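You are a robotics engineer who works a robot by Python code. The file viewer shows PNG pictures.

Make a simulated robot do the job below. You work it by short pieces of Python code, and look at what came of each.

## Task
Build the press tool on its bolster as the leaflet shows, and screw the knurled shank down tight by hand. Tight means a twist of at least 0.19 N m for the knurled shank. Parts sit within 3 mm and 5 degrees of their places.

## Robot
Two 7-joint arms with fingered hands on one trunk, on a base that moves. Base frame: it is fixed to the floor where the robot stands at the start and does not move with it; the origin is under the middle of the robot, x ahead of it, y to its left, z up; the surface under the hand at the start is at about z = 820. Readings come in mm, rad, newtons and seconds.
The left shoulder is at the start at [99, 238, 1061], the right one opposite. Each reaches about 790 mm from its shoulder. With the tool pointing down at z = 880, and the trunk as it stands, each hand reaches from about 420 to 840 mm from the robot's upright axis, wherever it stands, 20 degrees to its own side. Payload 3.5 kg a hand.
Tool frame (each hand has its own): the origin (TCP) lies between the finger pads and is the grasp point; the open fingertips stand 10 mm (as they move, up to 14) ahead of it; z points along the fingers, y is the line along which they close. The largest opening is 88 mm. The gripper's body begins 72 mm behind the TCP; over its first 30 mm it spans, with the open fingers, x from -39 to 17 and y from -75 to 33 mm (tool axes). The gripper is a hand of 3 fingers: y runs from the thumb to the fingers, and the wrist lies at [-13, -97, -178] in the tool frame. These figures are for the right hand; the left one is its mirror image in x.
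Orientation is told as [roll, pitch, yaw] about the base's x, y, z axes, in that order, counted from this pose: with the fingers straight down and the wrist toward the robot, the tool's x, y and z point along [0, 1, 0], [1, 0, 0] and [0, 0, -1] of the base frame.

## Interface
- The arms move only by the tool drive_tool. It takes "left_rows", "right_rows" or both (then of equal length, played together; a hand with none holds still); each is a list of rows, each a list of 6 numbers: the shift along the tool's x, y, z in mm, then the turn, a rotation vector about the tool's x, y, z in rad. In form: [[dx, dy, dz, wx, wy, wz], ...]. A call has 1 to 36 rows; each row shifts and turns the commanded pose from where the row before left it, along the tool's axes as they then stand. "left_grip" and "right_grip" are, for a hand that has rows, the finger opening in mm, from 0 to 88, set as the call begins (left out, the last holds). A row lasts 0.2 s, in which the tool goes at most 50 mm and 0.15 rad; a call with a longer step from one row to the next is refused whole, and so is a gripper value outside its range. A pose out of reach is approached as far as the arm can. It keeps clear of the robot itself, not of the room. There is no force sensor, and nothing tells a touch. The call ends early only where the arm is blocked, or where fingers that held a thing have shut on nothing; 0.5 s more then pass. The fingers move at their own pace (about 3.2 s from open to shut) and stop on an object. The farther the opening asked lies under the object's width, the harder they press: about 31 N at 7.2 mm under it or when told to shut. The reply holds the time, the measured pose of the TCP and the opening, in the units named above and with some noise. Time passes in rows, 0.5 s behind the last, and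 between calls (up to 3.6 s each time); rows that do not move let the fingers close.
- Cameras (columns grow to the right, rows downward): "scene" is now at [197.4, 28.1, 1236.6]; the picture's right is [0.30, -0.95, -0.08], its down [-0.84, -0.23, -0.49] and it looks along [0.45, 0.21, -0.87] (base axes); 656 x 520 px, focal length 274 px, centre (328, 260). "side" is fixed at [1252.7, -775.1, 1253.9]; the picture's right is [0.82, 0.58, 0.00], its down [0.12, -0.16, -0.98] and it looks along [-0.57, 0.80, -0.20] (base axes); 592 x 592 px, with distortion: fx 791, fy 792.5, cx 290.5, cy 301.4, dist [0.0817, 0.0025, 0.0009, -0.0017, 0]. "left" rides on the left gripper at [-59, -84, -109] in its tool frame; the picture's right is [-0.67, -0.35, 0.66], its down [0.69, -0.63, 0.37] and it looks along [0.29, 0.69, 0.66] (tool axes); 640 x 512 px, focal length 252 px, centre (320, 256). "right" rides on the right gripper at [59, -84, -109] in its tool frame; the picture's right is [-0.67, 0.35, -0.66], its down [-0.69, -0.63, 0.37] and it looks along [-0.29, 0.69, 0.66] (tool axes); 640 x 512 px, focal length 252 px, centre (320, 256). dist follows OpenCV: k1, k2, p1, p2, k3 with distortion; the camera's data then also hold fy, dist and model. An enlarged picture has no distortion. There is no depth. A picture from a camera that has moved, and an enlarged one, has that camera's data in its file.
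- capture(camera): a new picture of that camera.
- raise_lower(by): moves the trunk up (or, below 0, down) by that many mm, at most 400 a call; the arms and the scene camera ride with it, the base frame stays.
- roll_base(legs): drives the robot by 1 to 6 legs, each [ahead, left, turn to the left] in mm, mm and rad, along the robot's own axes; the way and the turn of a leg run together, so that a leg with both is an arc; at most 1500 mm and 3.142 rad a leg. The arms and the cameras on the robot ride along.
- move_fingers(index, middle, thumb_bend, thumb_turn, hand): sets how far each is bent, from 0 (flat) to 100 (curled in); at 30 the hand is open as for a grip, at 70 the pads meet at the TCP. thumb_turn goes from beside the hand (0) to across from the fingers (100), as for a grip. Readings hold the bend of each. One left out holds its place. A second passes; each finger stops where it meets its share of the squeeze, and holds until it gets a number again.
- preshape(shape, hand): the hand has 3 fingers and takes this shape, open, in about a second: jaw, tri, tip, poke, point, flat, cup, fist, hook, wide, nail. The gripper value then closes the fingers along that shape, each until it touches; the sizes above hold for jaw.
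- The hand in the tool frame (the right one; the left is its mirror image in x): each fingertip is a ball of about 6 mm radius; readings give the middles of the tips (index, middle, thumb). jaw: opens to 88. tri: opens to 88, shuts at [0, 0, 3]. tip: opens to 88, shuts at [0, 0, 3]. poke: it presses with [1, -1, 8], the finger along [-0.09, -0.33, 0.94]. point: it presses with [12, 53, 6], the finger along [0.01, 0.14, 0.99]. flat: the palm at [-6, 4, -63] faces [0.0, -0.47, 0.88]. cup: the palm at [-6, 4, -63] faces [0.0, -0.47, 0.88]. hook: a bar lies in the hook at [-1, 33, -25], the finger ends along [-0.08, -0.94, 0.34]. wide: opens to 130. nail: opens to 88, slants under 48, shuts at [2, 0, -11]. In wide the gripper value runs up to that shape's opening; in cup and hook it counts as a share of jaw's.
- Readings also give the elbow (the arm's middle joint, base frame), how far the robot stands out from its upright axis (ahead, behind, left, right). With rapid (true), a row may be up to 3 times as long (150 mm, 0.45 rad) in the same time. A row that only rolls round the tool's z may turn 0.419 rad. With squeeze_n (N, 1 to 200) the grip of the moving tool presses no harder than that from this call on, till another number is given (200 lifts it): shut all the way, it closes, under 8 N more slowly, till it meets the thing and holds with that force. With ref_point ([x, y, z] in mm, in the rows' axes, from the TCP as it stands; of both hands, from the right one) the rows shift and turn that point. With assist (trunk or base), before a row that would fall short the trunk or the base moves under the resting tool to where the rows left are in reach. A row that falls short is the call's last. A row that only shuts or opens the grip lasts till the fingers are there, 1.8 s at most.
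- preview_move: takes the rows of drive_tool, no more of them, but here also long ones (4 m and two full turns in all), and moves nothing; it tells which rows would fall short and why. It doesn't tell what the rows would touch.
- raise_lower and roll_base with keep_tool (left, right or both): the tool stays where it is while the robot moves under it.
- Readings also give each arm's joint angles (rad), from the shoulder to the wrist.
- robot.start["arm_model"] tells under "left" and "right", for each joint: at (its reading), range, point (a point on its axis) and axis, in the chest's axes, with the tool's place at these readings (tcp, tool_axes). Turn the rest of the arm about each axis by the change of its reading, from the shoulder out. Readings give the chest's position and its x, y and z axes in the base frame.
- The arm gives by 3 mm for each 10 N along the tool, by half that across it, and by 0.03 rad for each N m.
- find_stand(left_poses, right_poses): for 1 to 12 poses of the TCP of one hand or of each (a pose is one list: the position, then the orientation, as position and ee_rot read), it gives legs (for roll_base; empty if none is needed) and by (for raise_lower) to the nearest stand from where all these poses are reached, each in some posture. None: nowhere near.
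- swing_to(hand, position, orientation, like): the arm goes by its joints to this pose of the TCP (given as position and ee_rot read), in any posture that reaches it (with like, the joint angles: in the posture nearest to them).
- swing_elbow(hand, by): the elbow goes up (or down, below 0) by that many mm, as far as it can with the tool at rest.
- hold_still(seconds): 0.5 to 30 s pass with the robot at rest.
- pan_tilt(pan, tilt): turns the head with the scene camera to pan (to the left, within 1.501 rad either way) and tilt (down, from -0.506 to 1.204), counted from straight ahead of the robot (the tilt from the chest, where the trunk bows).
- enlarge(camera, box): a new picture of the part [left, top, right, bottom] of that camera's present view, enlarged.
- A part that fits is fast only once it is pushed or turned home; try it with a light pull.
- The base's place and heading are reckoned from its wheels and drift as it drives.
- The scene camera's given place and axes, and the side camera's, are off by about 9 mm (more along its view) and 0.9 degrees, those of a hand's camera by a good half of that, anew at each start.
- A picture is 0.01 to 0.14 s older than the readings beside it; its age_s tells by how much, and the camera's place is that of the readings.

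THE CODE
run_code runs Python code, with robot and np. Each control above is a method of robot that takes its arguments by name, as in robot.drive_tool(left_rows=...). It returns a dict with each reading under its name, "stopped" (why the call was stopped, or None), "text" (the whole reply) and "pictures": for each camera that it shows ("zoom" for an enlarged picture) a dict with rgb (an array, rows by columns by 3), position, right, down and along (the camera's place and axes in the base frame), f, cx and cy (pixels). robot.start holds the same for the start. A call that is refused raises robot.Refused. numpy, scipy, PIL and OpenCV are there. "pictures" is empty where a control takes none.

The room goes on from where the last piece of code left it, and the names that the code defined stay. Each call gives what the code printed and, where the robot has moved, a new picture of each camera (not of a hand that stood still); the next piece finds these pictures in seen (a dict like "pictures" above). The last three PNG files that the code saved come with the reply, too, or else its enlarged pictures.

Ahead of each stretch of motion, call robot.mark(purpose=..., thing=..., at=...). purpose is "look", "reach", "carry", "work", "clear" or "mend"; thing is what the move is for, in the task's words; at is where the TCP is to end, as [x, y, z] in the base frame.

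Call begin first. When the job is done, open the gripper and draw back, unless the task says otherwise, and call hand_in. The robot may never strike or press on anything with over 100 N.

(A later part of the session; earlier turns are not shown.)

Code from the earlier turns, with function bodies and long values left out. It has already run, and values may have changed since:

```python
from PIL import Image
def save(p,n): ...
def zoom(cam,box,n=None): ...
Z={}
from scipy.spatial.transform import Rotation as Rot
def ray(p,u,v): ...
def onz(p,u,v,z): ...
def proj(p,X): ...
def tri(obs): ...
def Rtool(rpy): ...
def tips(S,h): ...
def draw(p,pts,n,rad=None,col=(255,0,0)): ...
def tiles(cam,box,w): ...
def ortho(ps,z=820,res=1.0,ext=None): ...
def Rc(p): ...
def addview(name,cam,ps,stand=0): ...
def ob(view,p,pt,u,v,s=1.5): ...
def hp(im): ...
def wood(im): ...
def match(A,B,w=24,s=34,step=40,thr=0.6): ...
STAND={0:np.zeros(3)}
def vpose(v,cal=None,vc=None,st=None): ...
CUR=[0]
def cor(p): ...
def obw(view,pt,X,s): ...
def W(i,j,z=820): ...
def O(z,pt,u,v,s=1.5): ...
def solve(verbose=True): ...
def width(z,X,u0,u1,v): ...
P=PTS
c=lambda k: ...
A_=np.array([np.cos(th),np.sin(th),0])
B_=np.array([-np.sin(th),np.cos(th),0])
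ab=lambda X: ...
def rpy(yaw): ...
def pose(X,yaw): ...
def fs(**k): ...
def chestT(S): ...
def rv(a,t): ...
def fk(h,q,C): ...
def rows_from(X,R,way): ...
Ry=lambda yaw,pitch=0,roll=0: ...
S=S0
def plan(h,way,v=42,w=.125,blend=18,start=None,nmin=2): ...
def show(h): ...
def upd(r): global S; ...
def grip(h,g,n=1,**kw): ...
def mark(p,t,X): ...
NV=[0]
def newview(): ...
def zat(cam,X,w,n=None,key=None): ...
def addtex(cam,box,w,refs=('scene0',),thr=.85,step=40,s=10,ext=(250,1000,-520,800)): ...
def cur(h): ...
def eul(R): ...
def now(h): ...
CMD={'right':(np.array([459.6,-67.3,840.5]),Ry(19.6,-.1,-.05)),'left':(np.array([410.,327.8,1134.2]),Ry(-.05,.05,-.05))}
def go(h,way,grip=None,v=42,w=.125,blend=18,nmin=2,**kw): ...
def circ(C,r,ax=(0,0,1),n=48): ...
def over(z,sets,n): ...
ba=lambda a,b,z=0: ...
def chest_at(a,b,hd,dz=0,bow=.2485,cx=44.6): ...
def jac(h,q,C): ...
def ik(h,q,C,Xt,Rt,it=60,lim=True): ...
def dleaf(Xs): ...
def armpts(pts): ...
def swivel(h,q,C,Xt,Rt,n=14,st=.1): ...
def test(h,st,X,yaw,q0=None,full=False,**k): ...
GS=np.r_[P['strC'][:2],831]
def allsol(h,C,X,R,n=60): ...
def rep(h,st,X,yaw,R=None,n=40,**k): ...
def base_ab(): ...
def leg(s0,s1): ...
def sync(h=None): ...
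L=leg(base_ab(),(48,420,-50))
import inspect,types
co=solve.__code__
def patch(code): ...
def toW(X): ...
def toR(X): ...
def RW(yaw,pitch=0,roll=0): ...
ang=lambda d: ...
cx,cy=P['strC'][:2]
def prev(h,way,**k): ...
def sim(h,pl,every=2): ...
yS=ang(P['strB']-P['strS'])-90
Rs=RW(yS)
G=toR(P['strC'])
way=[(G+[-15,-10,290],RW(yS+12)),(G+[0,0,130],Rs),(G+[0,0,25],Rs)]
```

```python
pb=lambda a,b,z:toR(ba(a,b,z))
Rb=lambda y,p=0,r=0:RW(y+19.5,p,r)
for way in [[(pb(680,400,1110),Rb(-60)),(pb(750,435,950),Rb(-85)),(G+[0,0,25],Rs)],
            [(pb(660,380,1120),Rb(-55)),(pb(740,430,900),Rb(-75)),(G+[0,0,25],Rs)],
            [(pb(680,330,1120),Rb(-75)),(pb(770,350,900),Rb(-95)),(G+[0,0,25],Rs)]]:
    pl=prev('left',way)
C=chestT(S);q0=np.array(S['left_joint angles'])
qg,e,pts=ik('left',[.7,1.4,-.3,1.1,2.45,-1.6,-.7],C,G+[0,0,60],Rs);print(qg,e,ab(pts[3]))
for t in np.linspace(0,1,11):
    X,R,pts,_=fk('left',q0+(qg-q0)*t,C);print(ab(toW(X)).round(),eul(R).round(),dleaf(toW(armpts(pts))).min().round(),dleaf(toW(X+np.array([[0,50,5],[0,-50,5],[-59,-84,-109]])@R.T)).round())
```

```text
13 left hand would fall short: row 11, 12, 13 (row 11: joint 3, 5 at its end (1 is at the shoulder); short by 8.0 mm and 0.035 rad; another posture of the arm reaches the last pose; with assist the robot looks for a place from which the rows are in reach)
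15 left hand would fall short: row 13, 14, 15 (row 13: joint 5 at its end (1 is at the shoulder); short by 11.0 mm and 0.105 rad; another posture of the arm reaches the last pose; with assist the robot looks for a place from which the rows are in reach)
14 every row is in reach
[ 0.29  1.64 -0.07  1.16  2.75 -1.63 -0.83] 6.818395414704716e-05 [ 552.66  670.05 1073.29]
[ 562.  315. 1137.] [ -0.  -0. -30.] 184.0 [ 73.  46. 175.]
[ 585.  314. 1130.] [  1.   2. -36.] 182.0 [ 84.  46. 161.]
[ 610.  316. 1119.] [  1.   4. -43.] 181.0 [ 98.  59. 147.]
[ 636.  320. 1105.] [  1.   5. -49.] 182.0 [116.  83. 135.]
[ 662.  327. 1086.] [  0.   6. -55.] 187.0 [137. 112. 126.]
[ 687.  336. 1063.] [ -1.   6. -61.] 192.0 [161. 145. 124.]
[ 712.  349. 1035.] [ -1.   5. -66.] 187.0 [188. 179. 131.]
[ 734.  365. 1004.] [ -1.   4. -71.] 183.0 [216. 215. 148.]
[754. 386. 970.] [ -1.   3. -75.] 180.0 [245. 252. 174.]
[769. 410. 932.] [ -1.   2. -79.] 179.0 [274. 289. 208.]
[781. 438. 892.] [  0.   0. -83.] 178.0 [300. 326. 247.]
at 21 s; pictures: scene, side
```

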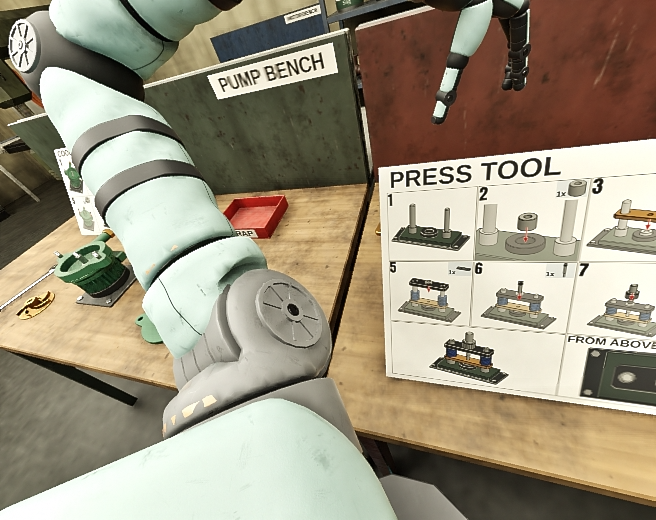

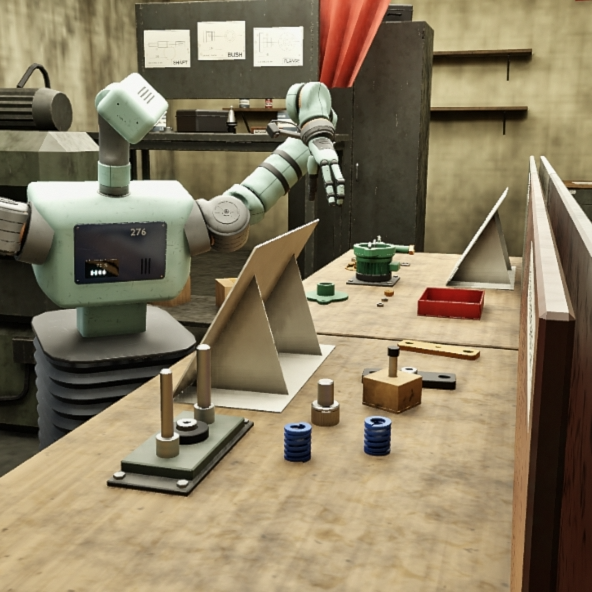

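```python
Gh=G+Rs@np.array([-1.,0,0])+[0,0,45]
qg,e,pts=ik('left',qg,C,Gh,Rs)
sw=swivel('left',qg,C,Gh,Rs);k,qg,pts=min(sw,key=lambda o:abs(o[1][4]-2.45));print(qg,ab(toW(pts[3])))
cl=[]
for t in np.linspace(0,1,21):
    X,R,pts,_=fk('left',q0+(qg-q0)*t,C);cl.append([dleaf(toW(armpts(pts))).min(),dleaf(toW(X+np.array([[0,50,5],[0,-50,5],[-59,-84,-109]])@R.T)).min()])
cl=np.min(cl,0);print(cl)
assert cl[0]>120 and cl[1]>35
mark('reach','stripper plate',G)
upd(robot.swing_to(hand='left',position=Gh.tolist(),orientation=np.radians(eul(Rs)).tolist(),like=qg.tolist()));show('left');CMD['left']=(Gh,Rs);print(Gh,eul(Rs))
newview();addtex('left',[250,0,640,512],200,refs=('left8',),s=12,thr=.8)
zat('left',P['strC'],300,'a.png');zat('side',P['strC']+[0,0,25],100,'b.png');
```

```text
[ 0.36  1.31  0.33  1.17  2.43 -2.   -0.53] [556.41 638.31 989.38]
[161.94  45.6 ]
stopped None t 23.9 left [582.6, 692.0, 877.9] [ -0.06   0.   -82.62] gap 87.5 
 tips [[-4.3, 49.6, 1.7], [9.4, 49.5, 2.8], [-0.1, -49.8, 1.9]] bend [30.0, 30.0, 30.0, 97.0] 
 q [0.325, 1.333, 0.335, 1.192, 2.449, -1.976, -0.543] elbow [300.5, 805.9, 992.6] chest [-50.8, 398.6, 1065.1] base [-95.3, 420.1, -0.52]
[582.52 692.34 877.41] [  0.    0.  -82.5]
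left9 left8 2 [ 1.37 -1.33]
at 24 s; pictures: scene, left, side, a.png, b.png
```

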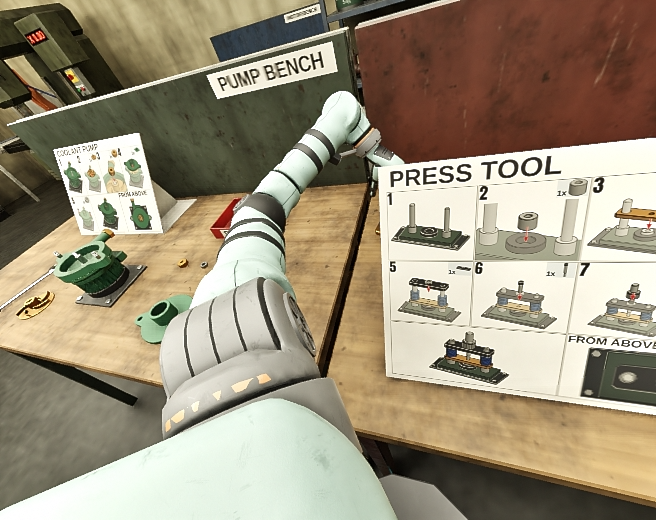

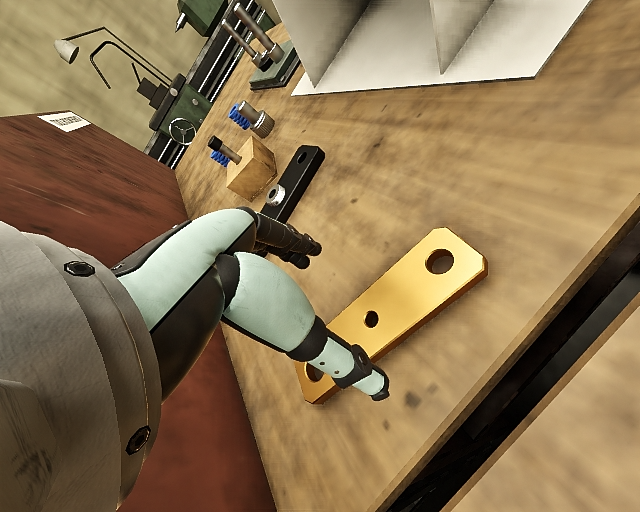

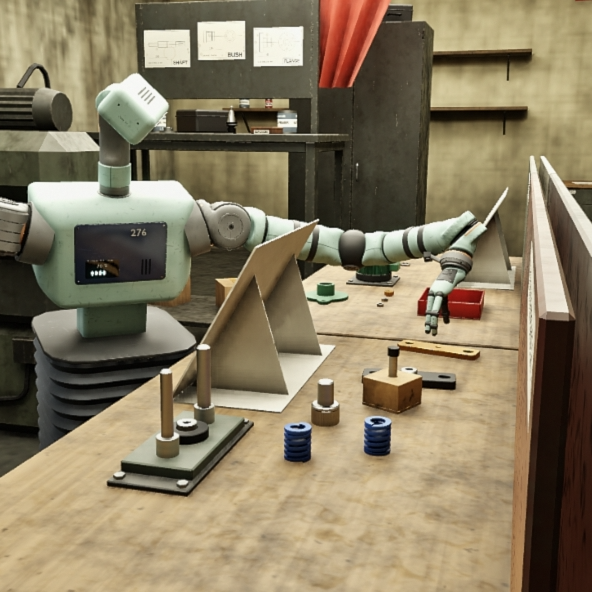

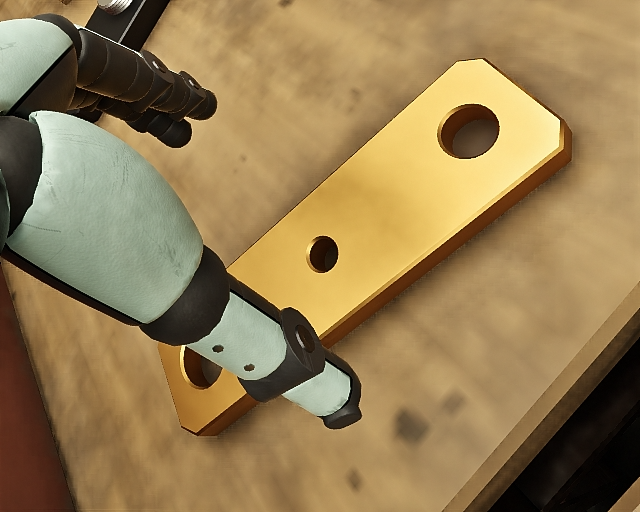

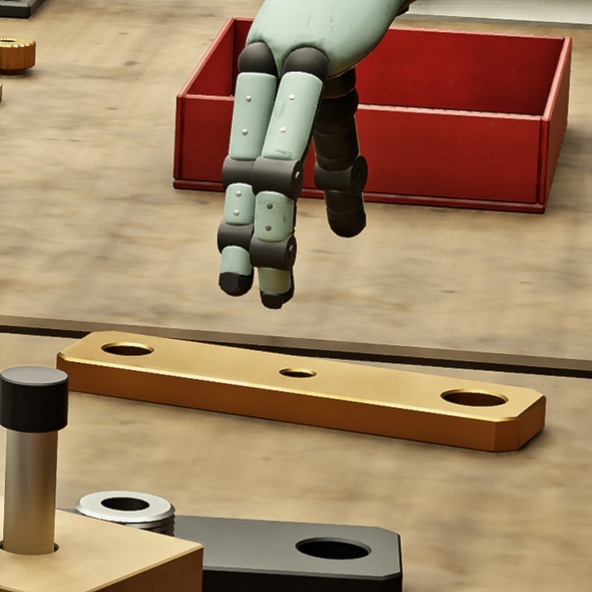

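```python
print(onz(c('left'),322,254,832.3)-P['strC'],onz(c('left'),468,131,832.3)-P['strS'])
O('left','strC',322,254,1);O('left','strS',468,131,1)
print(proj(c('side'),toW(tips(S,'left'))))
solve(False)
yS=ang(P['strB']-P['strS'])-90;Rs=RW(yS);G=toR(P['strC']);X,R=now('left');print(R.T@(G-X),Rs.T@(G-CMD['left'][0]),G)
Gg=G+Rs@np.array([-1.5,0,0]);Gg[2]=831.5
pl=prev('left',[(Gg,Rs)],v=14)
```

```text
[-0.95 -0.81 -0.11] [-1.05 -0.86 -0.  ]
[[238.71 277.66]
 [278.01 286.07]
 [347.4  220.18]]
table z 821.26 median res 0.27 725
scene [-2.25  2.93  4.24] [ 1.17 -0.55  0.32]
side [ 4.43 -4.55 -0.82] [-0.57 -0.31 -0.47]
left [-5.08 -0.63 -7.75] [ 0.22  0.   -0.2 ]
right [ 0.89 -1.52  3.87] [-0.45  0.28 -0.16]
stand 1 [-6.49 -8.47] -1.094643225337215
outliers [('left0', 'leftt0', np.float64(3.3))] 13
now left [582.33 692.01 878.48] [  0.05   0.05 -82.62]
[ 0.41 -0.26 45.49] [ 0.22  0.02 44.42] [582.74 692.36 832.99]
6 every row is in reach
at 24 s; pictures: scene, side
```

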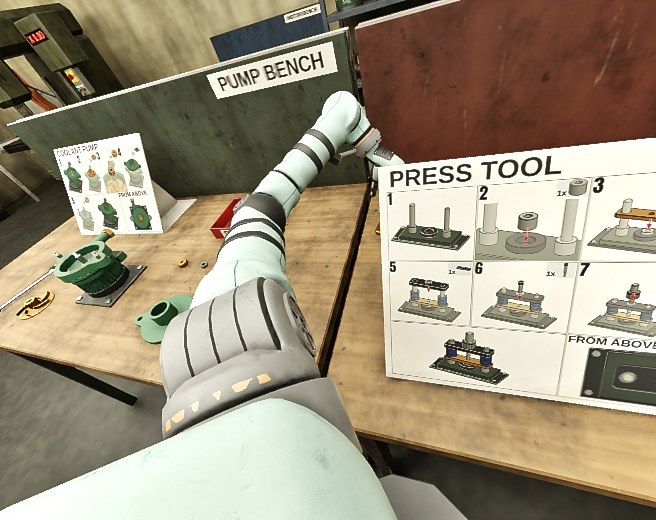

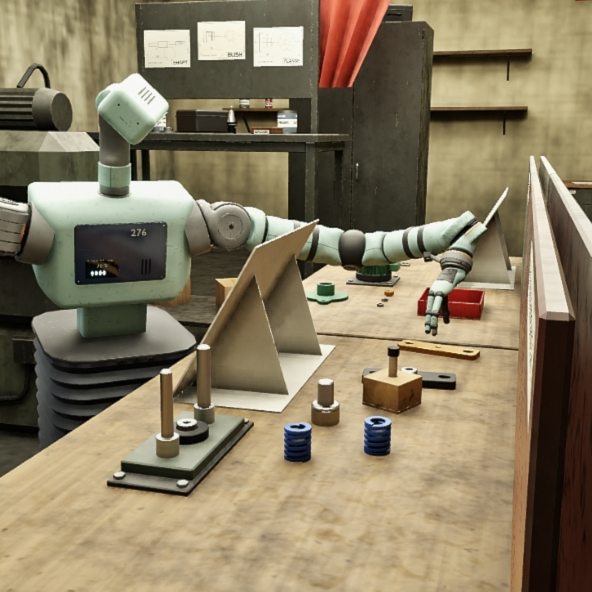

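```python
go('left',[(Gg,Rs)],grip=56,v=14)
newview();zat('left',P['strC'],220,'a.png');zat('side',P['strC']+[0,0,15],90,'b.png');print(tips(S,'left'))
```

```text
6 rows; cmd [581.25 692.16 831.5 ] [  0.     0.   -82.38]
stopped None t 25.5 left [582.2, 692.0, 832.0] [ -0.17   0.   -82.62] gap 55.4 
 tips [[-5.1, 33.8, 3.9], [9.2, 34.4, 3.3], [0.4, -34.0, 1.9]] bend [44.0, 44.0, 47.0, 99.0] 
 q [0.311, 1.246, 0.328, 1.182, 2.353, -1.923, -0.623] elbow [296.5, 802.4, 969.8] chest [-50.7, 398.6, 1065.1] base [-95.3, 420.1, -0.52]
[[581.47 657.82 828.12]
 [595.73 659.07 828.67]
 [578.22 725.77 830.1 ]]
at 25 s; pictures: scene, left, side, a.png, b.png
```

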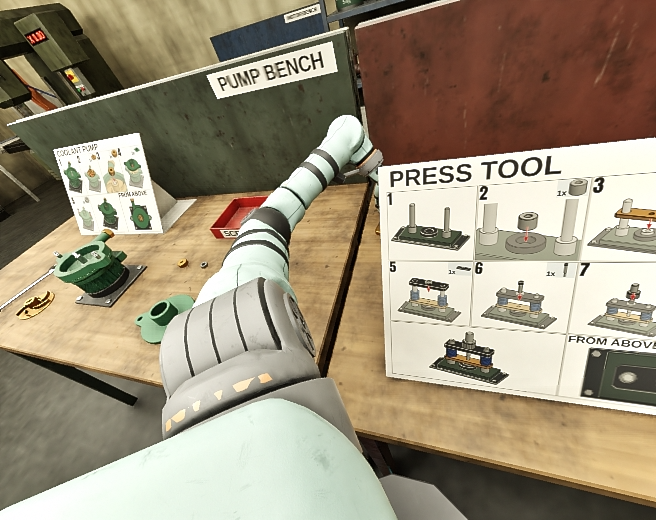

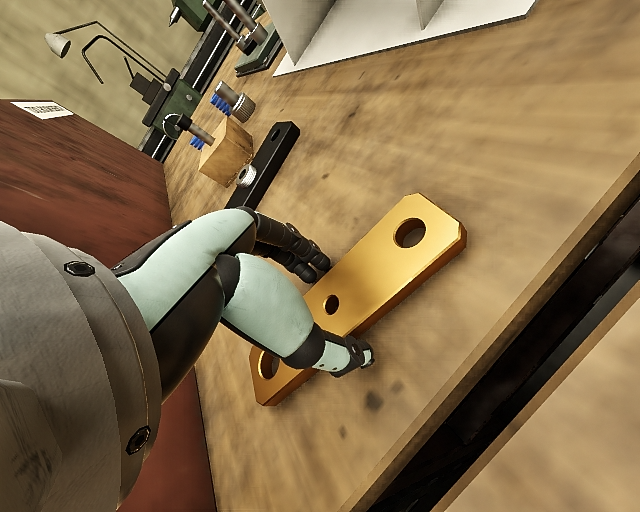

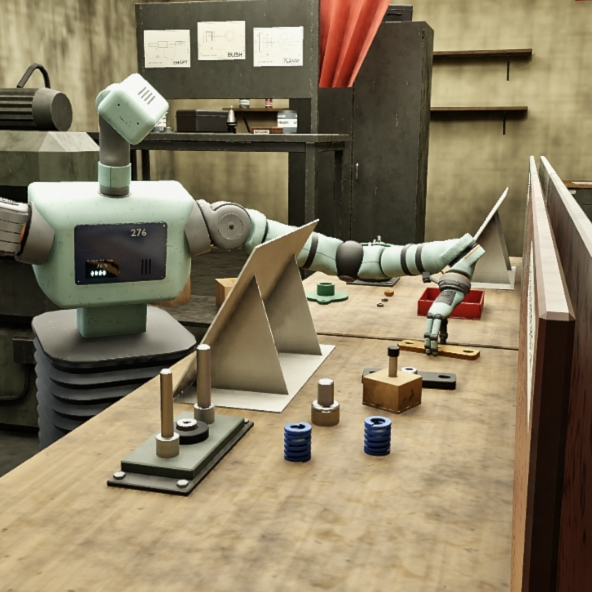

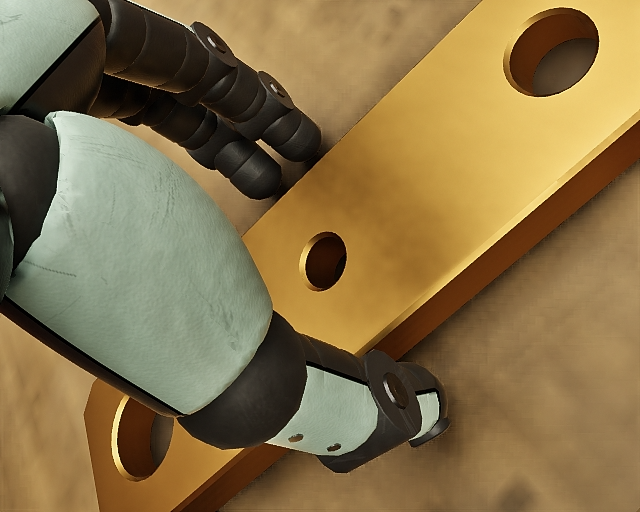

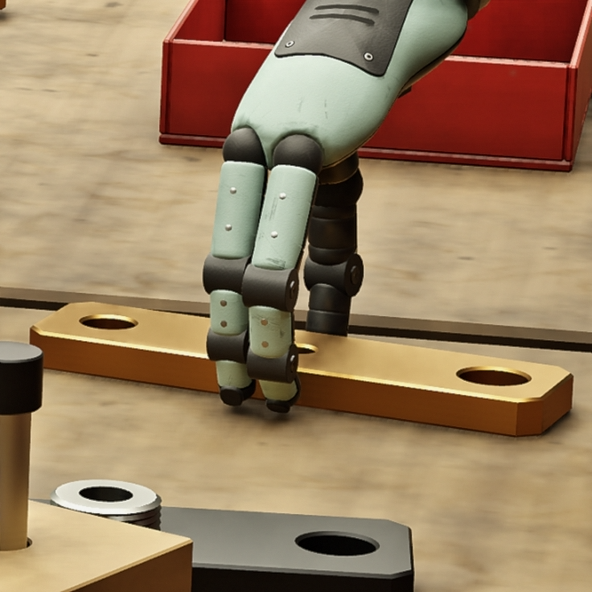

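```python
go('left',[(Gg-[0,0,1.5],Rs)],grip=30,nmin=6,squeeze_n=26)
newview();zat('left',P['strC'],260,'a.png');zat('side',P['strC']+[0,0,15],90,'b.png');print(tips(S,'left'))
way=[(Gg+[0,0,50],Rs),(pb(730,380,1000),Rb(-85)),(pb(690,330,1150),Rb(-60))]
sim('left',prev('left',way))
```

```text
6 rows; cmd [581.25 692.16 830.  ] [  0.     0.   -82.38]
stopped None t 27.8 left [582.4, 691.6, 831.7] [ -0.06   0.   -82.62] gap 35.5 
 tips [[-5.4, 24.3, 3.9], [8.9, 24.2, 3.0], [-0.2, -27.4, 0.9]] bend [54.0, 53.0, 55.0, 100.0] 
 q [0.314, 1.244, 0.325, 1.18, 2.349, -1.922, -0.625] elbow [297.7, 800.4, 968.6] chest [-53.1, 399.1, 1064.8] base [-95.2, 420.1, -0.52]
[[580.16 666.81 827.81]
 [594.33 668.74 828.69]
 [578.68 718.75 830.8 ]]
11 every row is in reach
0 0.000 [ 0.33  1.26  0.31  1.17  2.36 -1.93 -0.61] el [551. 639. 971.] clear 162
2 0.000 [ 0.3   1.37  0.35  1.28  2.44 -1.91 -0.43] el [ 554.  651. 1005.] clear 170
4 0.000 [ 0.21  1.5   0.45  1.49  2.42 -1.77 -0.13] el [ 550.  665. 1043.] clear 181
6 0.000 [ 0.17  1.67  0.53  1.59  2.4  -1.68  0.18] el [ 548.  664. 1094.] clear 188
8 0.000 [ 0.17  1.88  0.57  1.58  2.43 -1.65  0.47] el [ 538.  651. 1157.] clear 194
10 0.001 [ 0.17  2.    0.58  1.55  2.46 -1.65  0.6 ] el [ 528.  640. 1191.] clear 198
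at 28 s; pictures: scene, left, side, a.png, b.png
```

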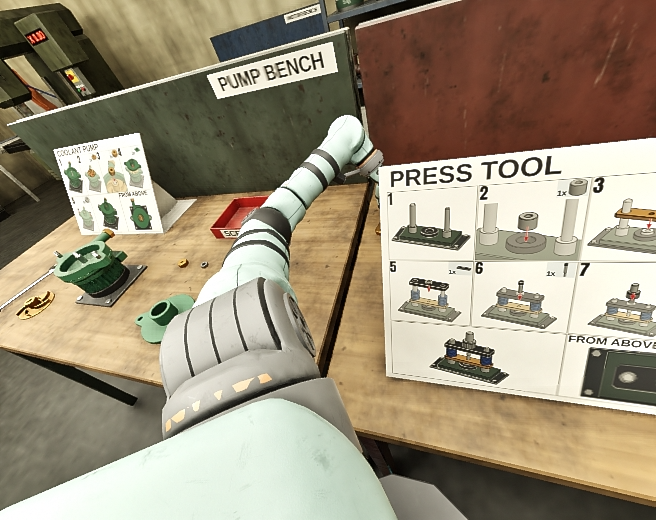

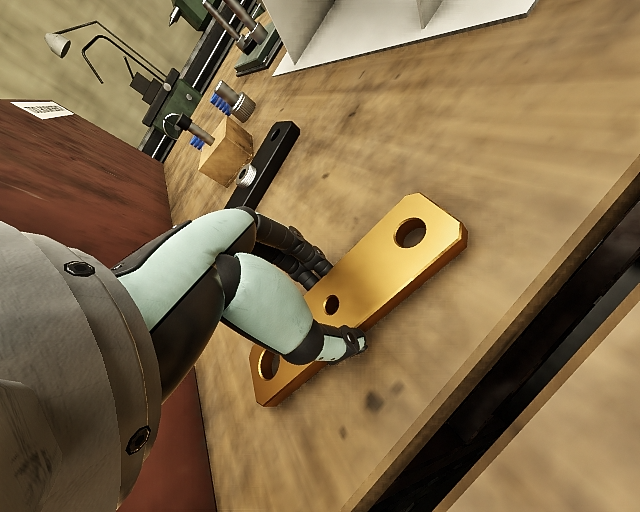

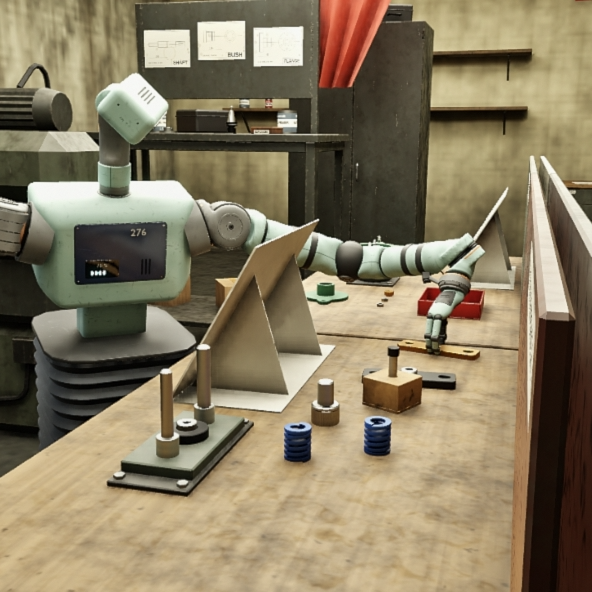

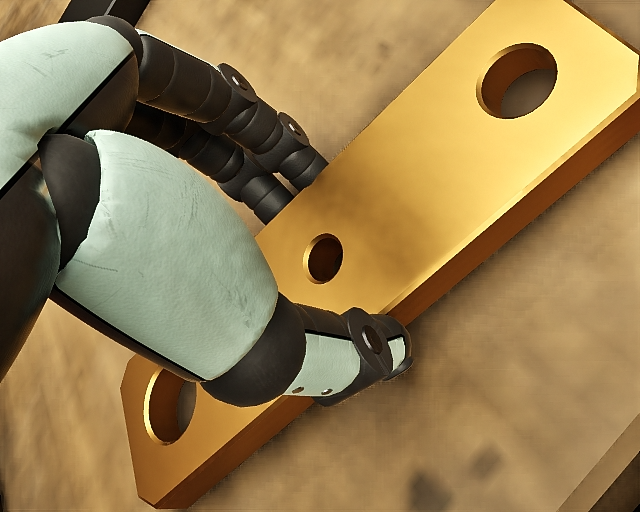

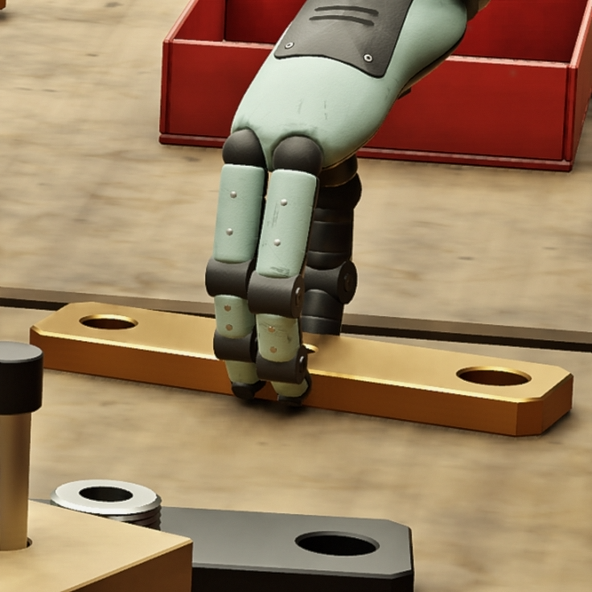

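```python
mark('carry','stripper plate',[536,-13,879])
Z['g0']=zoom('left',[230,180,490,410],'c.png');Z['g0'].update(cam='left',view='left%d'%NV[0])
go('left',[(Gg+[0,0,35],Rs)],v=12)
newview();Z['g1']=zoom('left',[230,180,490,410],'a.png');Z['g1'].update(cam='left',stand=CUR[0]);zat('side',P['strC']+[0,0,25],90,'b.png');print(tips(S,'left'))
```

```text
6 rows; cmd [581.25 692.16 866.5 ] [  0.     0.   -82.38]
stopped None t 30.2 left [582.1, 693.0, 865.1] [ -0.17   0.   -82.62] gap 33.9 
 tips [[-6.3, 23.6, 2.3], [9.2, 25.0, 3.1], [-0.3, -26.6, 3.3]] bend [53.0, 53.0, 55.0, 100.0] 
 q [0.309, 1.318, 0.335, 1.201, 2.429, -1.953, -0.562] elbow [300.2, 808.1, 986.9] chest [-50.9, 398.7, 1064.9] base [-95.3, 420.1, -0.52]
[[578.88 668.79 862.82]
 [594.43 669.39 861.97]
 [578.38 719.34 861.8 ]]
at 30 s; pictures: scene, left, side, c.png, a.png, b.png
```

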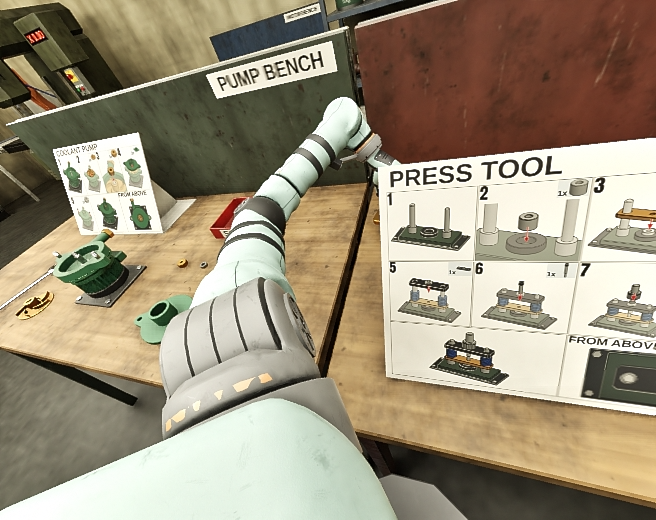

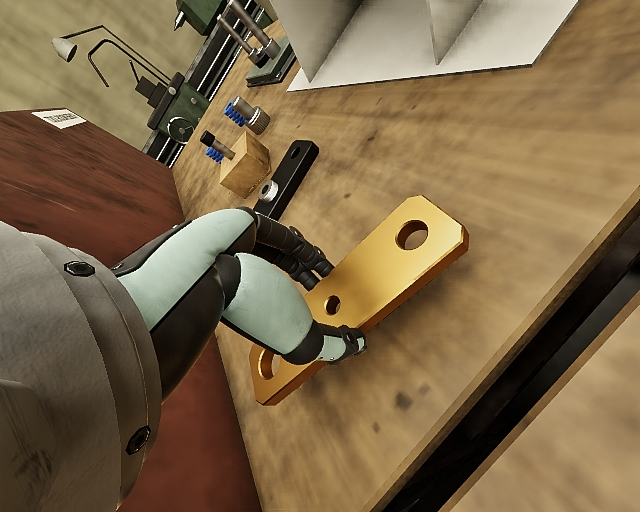

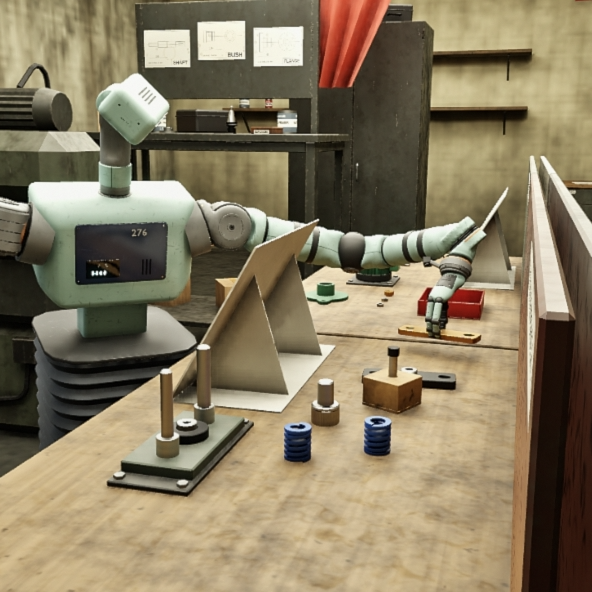

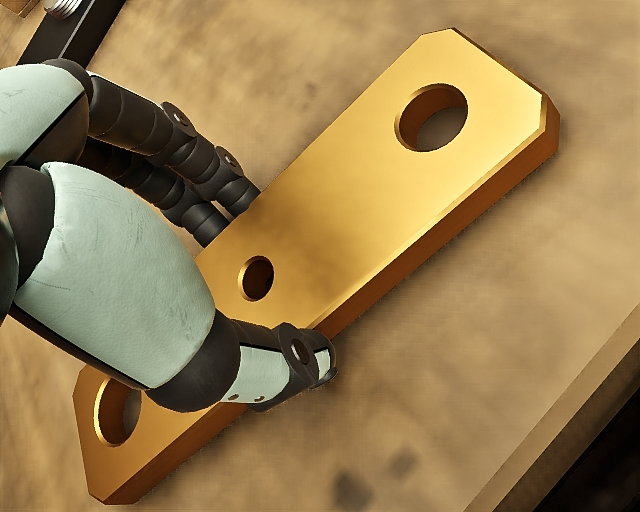

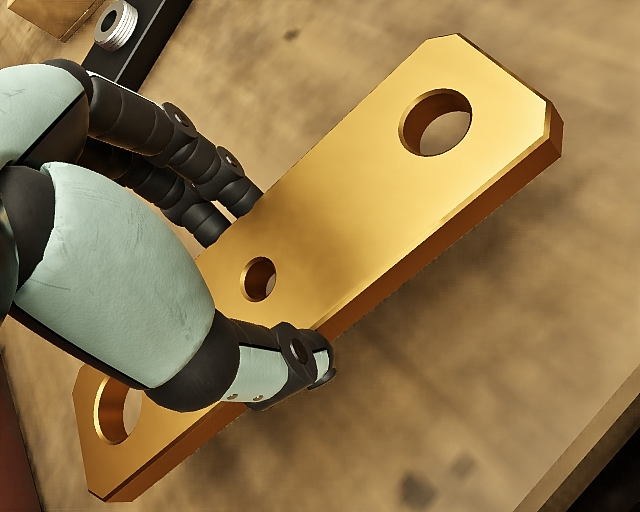

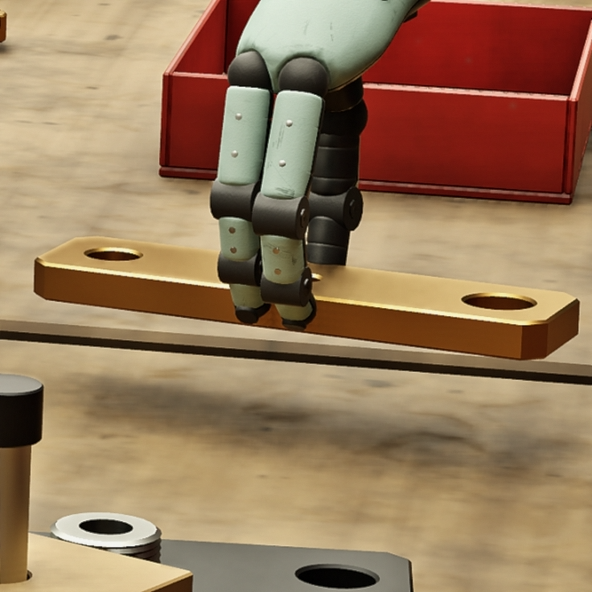

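```python
def robotpt(x,y,z):
    bx,by,t=S['robot x, y, heading'];return np.array([bx+x*np.cos(t)-y*np.sin(t),by+x*np.sin(t)+y*np.cos(t),z])
def robotR(yaw): return Ry(yaw+np.degrees(S['robot x, y, heading'][2]))
PLATE=np.array([[x,y,z] for x in(-82,-40,0,40,84) for y in(-35,35) for z in(11,)]+[[-59,-84,-95],[-75,-100,-95],[0,45,-30]])
way=[(pb(735,385,1010),Rb(-88)),(pb(680,310,1165),Rb(-70)),(pb(480,160,1165),Rb(-65)),(robotpt(440,-50,1120),robotR(-15))]
pl=prev('left',way,v=38,blend=25);sim('left',pl)
print([int(dleaf(toW(X+PLATE@R.T)).min()) for X,R in pl])
```

```text
24 every row is in reach
0 0.000 [ 0.31  1.33  0.33  1.22  2.43 -1.94 -0.53] el [555. 646. 990.] clear 165
2 0.000 [ 0.24  1.43  0.4   1.38  2.45 -1.85 -0.32] el [ 553.  658. 1021.] clear 174
4 0.000 [ 0.22  1.57  0.46  1.48  2.48 -1.78 -0.09] el [ 553.  662. 1063.] clear 181
6 0.000 [ 0.24  1.74  0.46  1.54  2.51 -1.7   0.12] el [ 550.  656. 1115.] clear 185
8 0.000 [ 0.27  1.99  0.39  1.52  2.6  -1.58  0.25] el [ 532.  641. 1186.] clear 194
10 0.000 [ 0.24  2.18  0.4   1.55  2.66 -1.48  0.39] el [ 509.  623. 1234.] clear 203
12 0.000 [ 0.22  2.31  0.44  1.69  2.64 -1.34  0.54] el [ 489.  606. 1265.] clear 209
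14 0.000 [ 0.18  2.48  0.5   1.77  2.65 -1.21  0.67] el [ 460.  577. 1298.] clear 213
16 0.002 [ 0.    2.57  0.79  1.78  2.56 -1.24  0.95] el [ 458.  539. 1307.] clear 214
18 0.075 [-0.39  2.57  1.34  1.78  2.35 -1.45  1.34] el [ 492.  496. 1281.] clear 183
20 0.343 [-0.54  2.57  1.57  1.78  2.26 -1.55  1.59] el [ 506.  483. 1265.] clear 168
22 0.595 [-0.53  2.57  1.57  1.78  2.22 -1.52  1.73] el [ 504.  485. 1267.] clear 170
23 0.631 [-0.53  2.57  1.57  1.78  2.22 -1.52  1.74] el [ 503.  485. 1268.] clear 171
[241, 223, 193, 163, 139, 122, 98, 80, 73, 76, 72, 67, 67, 67, 68, 67, 65, 59, 60, 75, 98, 122, 139, 145]
at 30 s; pictures: scene, side
```

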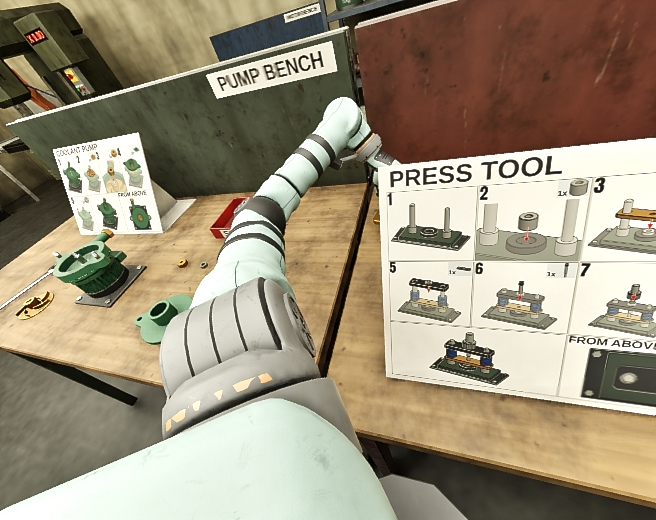

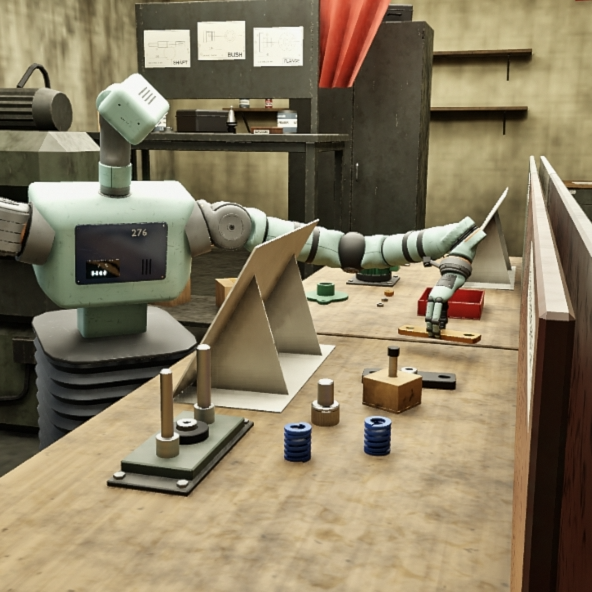

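```python
way=[(pb(735,385,1010),Rb(-88)),(pb(680,320,1160),Rb(-70)),(robotpt(440,230,1160),robotR(-8))]
pl=prev('left',way+[(robotpt(447,-90,1010),robotR(-15)),(robotpt(447,-90,875),robotR(-15))],v=40,blend=25)
pl=prev('left',way,v=36,blend=25);print([int(dleaf(toW(X+PLATE@R.T)).min()) for X,R in pl])
go('left',way,v=36,blend=25)
def drivecheck(s1,extra=None):
    s0=base_ab();L=leg(s0,s1);bx,by,t=S['robot x, y, heading'];Qi=Rot.from_euler('z',-t);sets={}
    for h in ['left','right']:
        X,R,pts,_=fk(h,S[h+'_joint angles'],chestT(S));X=np.array(S[h+'_position'])
        sets[h+'arm']=Qi.apply(armpts(pts)-[bx,by,0]);sets[h+'hand']=Qi.apply(X+PLATE@R.T-[bx,by,0])
    bel=np.array([[208,85,827],[193,119,827],[150,140,830],[208,-80,827],[193,-119,827]]);wh=np.array([[x,y,0] for x in np.linspace(-220,220,23) for y in(-200,200)]+[[234,y,0] for y in np.linspace(-150,150,16)])
    for u in np.linspace(0,1,9):
        tt=L[2]*u;m=np.radians(s0[2])+tt/2;d=np.array([[np.cos(m),-np.sin(m)],[np.sin(m),np.cos(m)]])@np.array(L[:2])*u*np.sinc(tt/2/np.pi)+s0[:2]
        f=lambda Pp:Rot.from_euler('z',np.radians(s0[2]+19.5)+tt).apply(Pp)+ba(*d)
        w=f(wh);wa,wb=w@A_,w@B_;dl=np.hypot(np.maximum(328-wa,0),np.maximum(np.maximum(450-wb,wb-600),0)).min()
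        print(d.round(),round(s0[2]+np.degrees(tt)),{k:int(dleaf(f(v)).min()) for k,v in sets.items()},'edge gap',int(303-(f(bel)@A_).max()),'leg',int(dl))
    print('hands at end',[ab(f(sets[h+'hand'][:10].mean(0))).round() for h in ['left','right']])
    return L
L=drivecheck((40,-225,15))
Z['g2']=zoom('left',[230,180,490,410],'a.png')
```

```text
28 every row is in reach
17 every row is in reach
[241, 224, 196, 167, 143, 126, 104, 83, 73, 72, 69, 62, 62, 63, 64, 62, 63]
17 rows; cmd [ 400.82  401.07 1160.  ] [  0.     0.   -37.79]
stopped None t 34.9 left [401.3, 401.2, 1160.7] [ -0.11   0.   -37.87] gap 34.6 
 tips [[-5.1, 22.8, 2.8], [9.2, 25.0, 3.1], [-0.3, -26.2, 1.9]] bend [53.0, 53.0, 55.0, 100.0] 
 q [0.264, 2.37, 0.606, 1.941, 2.52, -1.382, 1.079] elbow [235.5, 736.6, 1279.7] chest [-53.2, 397.2, 1066.8] base [-95.3, 420.1, -0.52]
[ 50. 421.] -50 {'leftarm': 215, 'lefthand': 64, 'rightarm': 516, 'righthand': 339} edge gap 38 leg 33
[  8. 347.] -42 {'leftarm': 227, 'lefthand': 63, 'rightarm': 523, 'righthand': 334} edge gap 72 leg 92
[-23. 267.] -34 {'leftarm': 238, 'lefthand': 64, 'rightarm': 517, 'righthand': 331} edge gap 99 leg 148
[-43. 184.] -26 {'leftarm': 250, 'lefthand': 63, 'rightarm': 508, 'righthand': 332} edge gap 120 leg 200
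[-50.  99.] -18 {'leftarm': 262, 'lefthand': 69, 'rightarm': 502, 'righthand': 334} edge gap 128 leg 251
[-45.  14.] -10 {'leftarm': 272, 'lefthand': 81, 'rightarm': 499, 'righthand': 338} edge gap 128 leg 301
[-28. -69.] -1 {'leftarm': 281, 'lefthand': 95, 'rightarm': 499, 'righthand': 342} edge gap 121 leg 350
[   0. -150.] 7 {'leftarm': 288, 'lefthand': 109, 'rightarm': 498, 'righthand': 347} edge gap 86 leg 397
[  40. -225.] 15 {'leftarm': 291, 'lefthand': 107, 'rightarm': 497, 'righthand': 352} edge gap 41 leg 443
hands at end [array([ 406.,  112., 1150.]), array([ 541., -446., 1050.])]
at 35 s; pictures: scene, left, side, a.png
```

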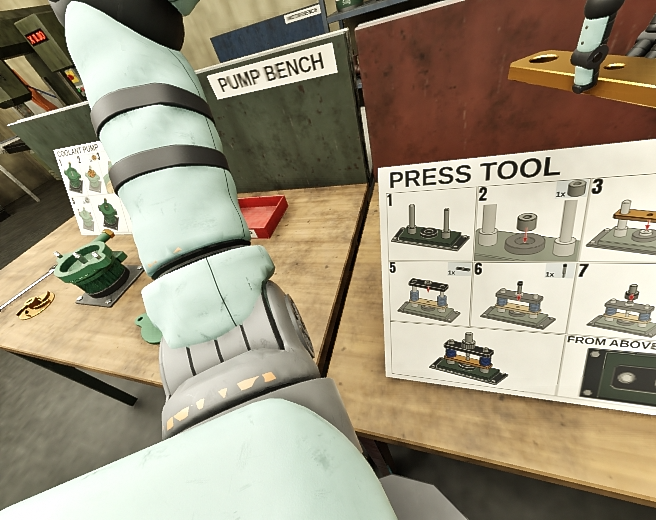

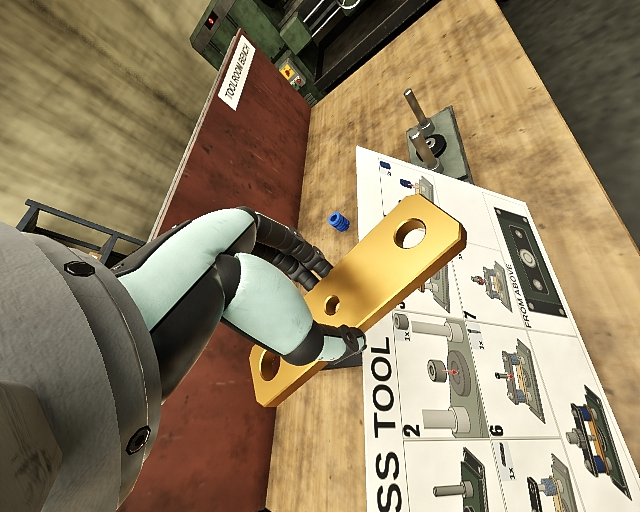

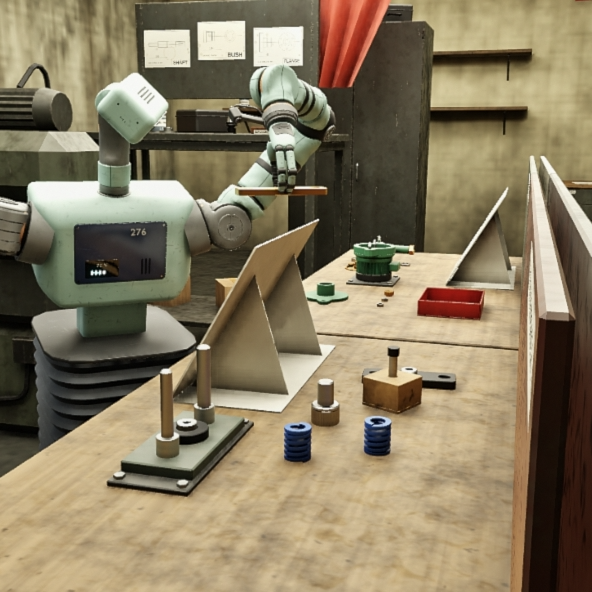

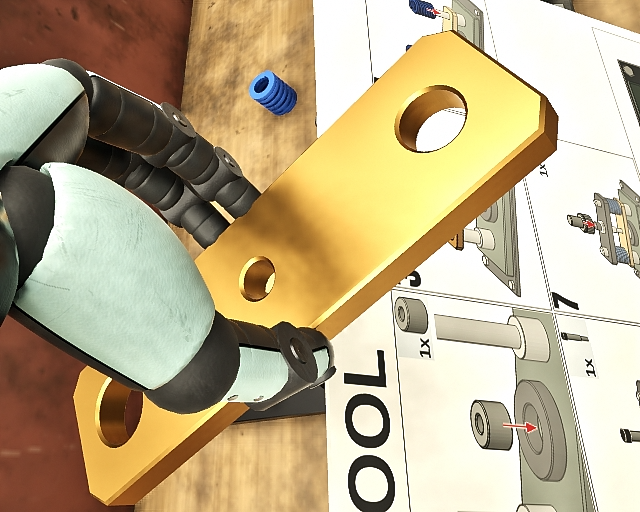

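```python
pr=dict(robot.capture(camera='right')['pictures']['right'],cam='right');lt=ab(onz(cor(pr),415,370,0));print(lt);assert lt[1]<-1000
mark('carry','stripper plate',[536,-13,879])
upd(robot.roll_base(legs=[L]));print(S['stopped'],S['robot x, y, heading'])
STAND[2]=STAND[1].copy();CUR[0]=2
upd(robot.pan_tilt(pan=-.15,tilt=.62));print(base_ab());sync();show('left')
newview()
addtex('scene',[170,150,656,420],170,refs=('scene0',),s=35,step=50)
addtex('left',[400,0,640,256],240,refs=('scene0',),s=35)
addtex('right',[0,0,320,300],320,refs=('scene0',),s=35,step=50)
solve(False);print(base_ab())
Z['g3']=zoom('left',[230,180,490,410],'a.png')
```

```text
[ -316.26 -2054.87     0.  ]
None [142.5, -190.0, 0.604]
[  57.47 -233.64   13.95]
stopped None t 40.6 left [371.7, 247.2, 1161.4] [-0.11  0.   26.53] gap 34.6 
 tips [[-5.1, 22.8, 2.8], [9.2, 25.0, 3.1], [-0.3, -26.2, 1.9]] bend [53.0, 53.0, 55.0, 100.0] 
 q [0.264, 2.37, 0.606, 1.941, 2.522, -1.384, 1.079] elbow [-6.1, 243.2, 1284.3] chest [178.1, -163.7, 1067.0] base [142.3, -189.9, 0.603]
scene13 scene0 48 [-6.38 30.07]
left13 scene0 11 [-15.26  32.19]
right13 scene0 11 [-11.74  32.4 ]
table z 821.29 median res 0.26 865
scene [-1.88  2.87  4.32] [ 1.18 -0.56  0.31]
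side [ 4.27 -4.53 -0.52] [-0.57 -0.3  -0.47]
left [-5.38 -0.49 -7.49] [ 0.23  0.   -0.19]
right [ 1.06 -1.59  3.75] [-0.45  0.27 -0.15]
stand 1 [-6.54 -8.67] -1.0850912442468432
stand 2 [-20.16  -3.76] 0.9022626346619766
outliers [('left0', 'leftt0', np.float64(3.2))] 13
[  54.05 -222.18   15.95]
at 41 s; pictures: scene, right, left, side, a.png
```

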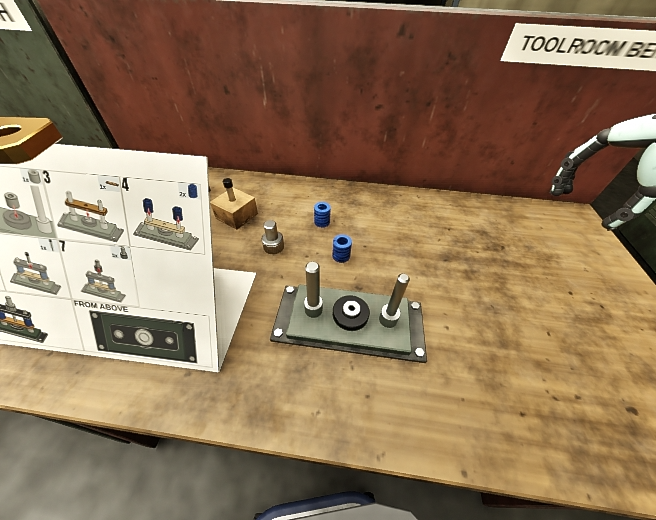

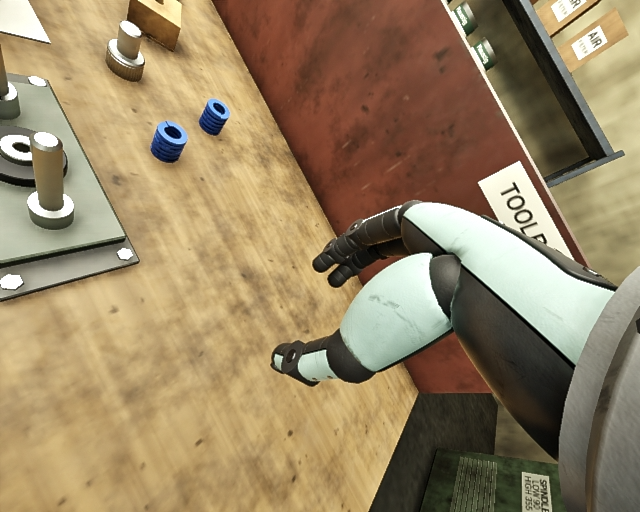

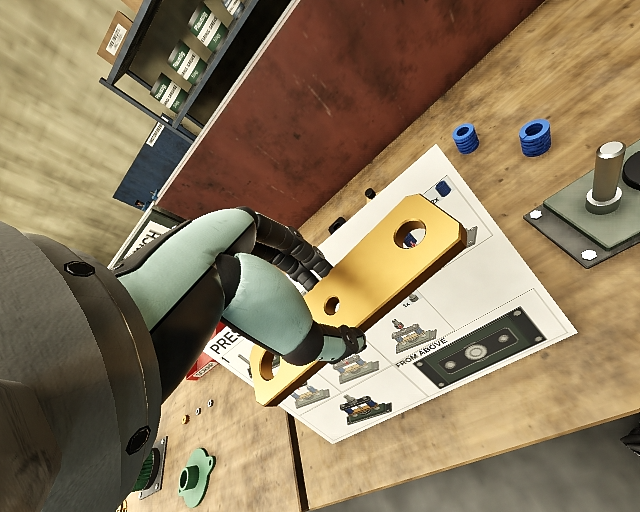

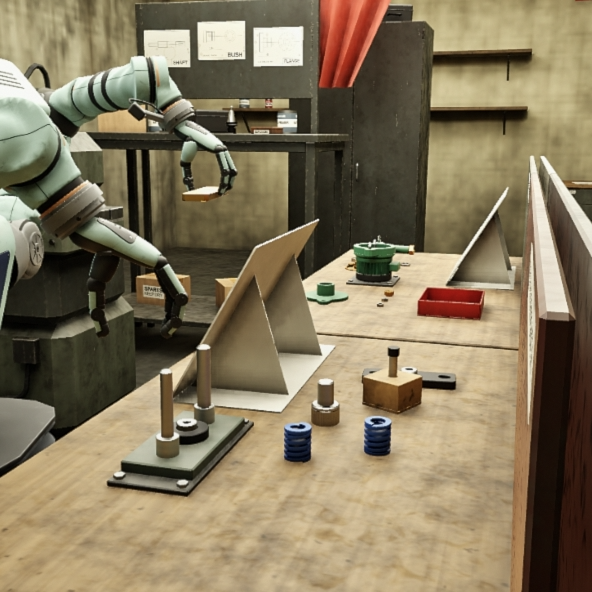

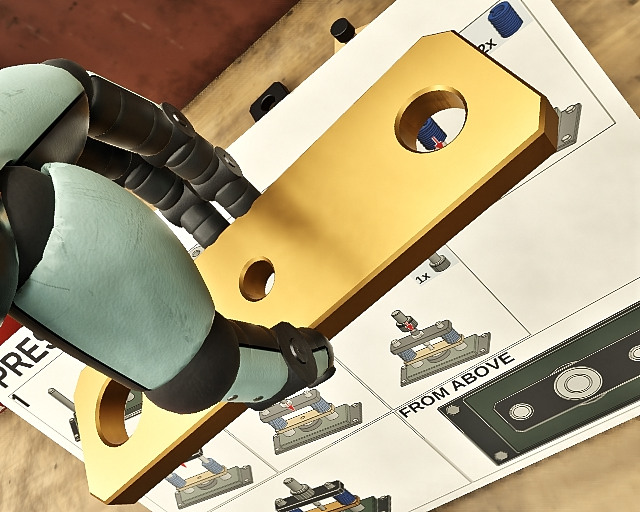

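```python
zat('scene',P['ring']+[0,0,55],165,'a.png');zat('scene',[665,200,870],160,'b.png',key='s2');zat('right',P['sprN'],260,'c.png')
AX=(P['postL']+P['postR'])/2;yB=ang(P['postL']-P['postR'])-90;print(AX,yB)
Rp=RW(yB-.2);Hh=toR(AX)-Rp@np.array([.5,-.8,0]);Hh[2]=979
way=[(pb(470,-130,1100),RW(yB)),(Hh+[0,0,45],Rp),(Hh,Rp)]
pl=prev('left',way+[(Hh-[0,0,105],Rp)],v=34);print([int(dleaf(toW(X+PLATE@R.T)).min()) for X,R in pl])
```

```text
[536.35 -13.17 958.94] 19.418331668933845
18 left hand would fall short: row 6, 7, 8, 9, 10, 11, 12, 13, 17 (row 6: joint 2 at its end (1 is at the shoulder); short by 18.0 mm and 0.017 rad; another posture of the arm reaches the last pose; with assist the robot looks for a place from which the rows are in reach)
[100, 93, 85, 78, 70, 62, 53, 42, 45, 59, 78, 99, 104, 103, 105, 108, 113, 114]
at 41 s; pictures: scene, side, a.png, b.png, c.png
```

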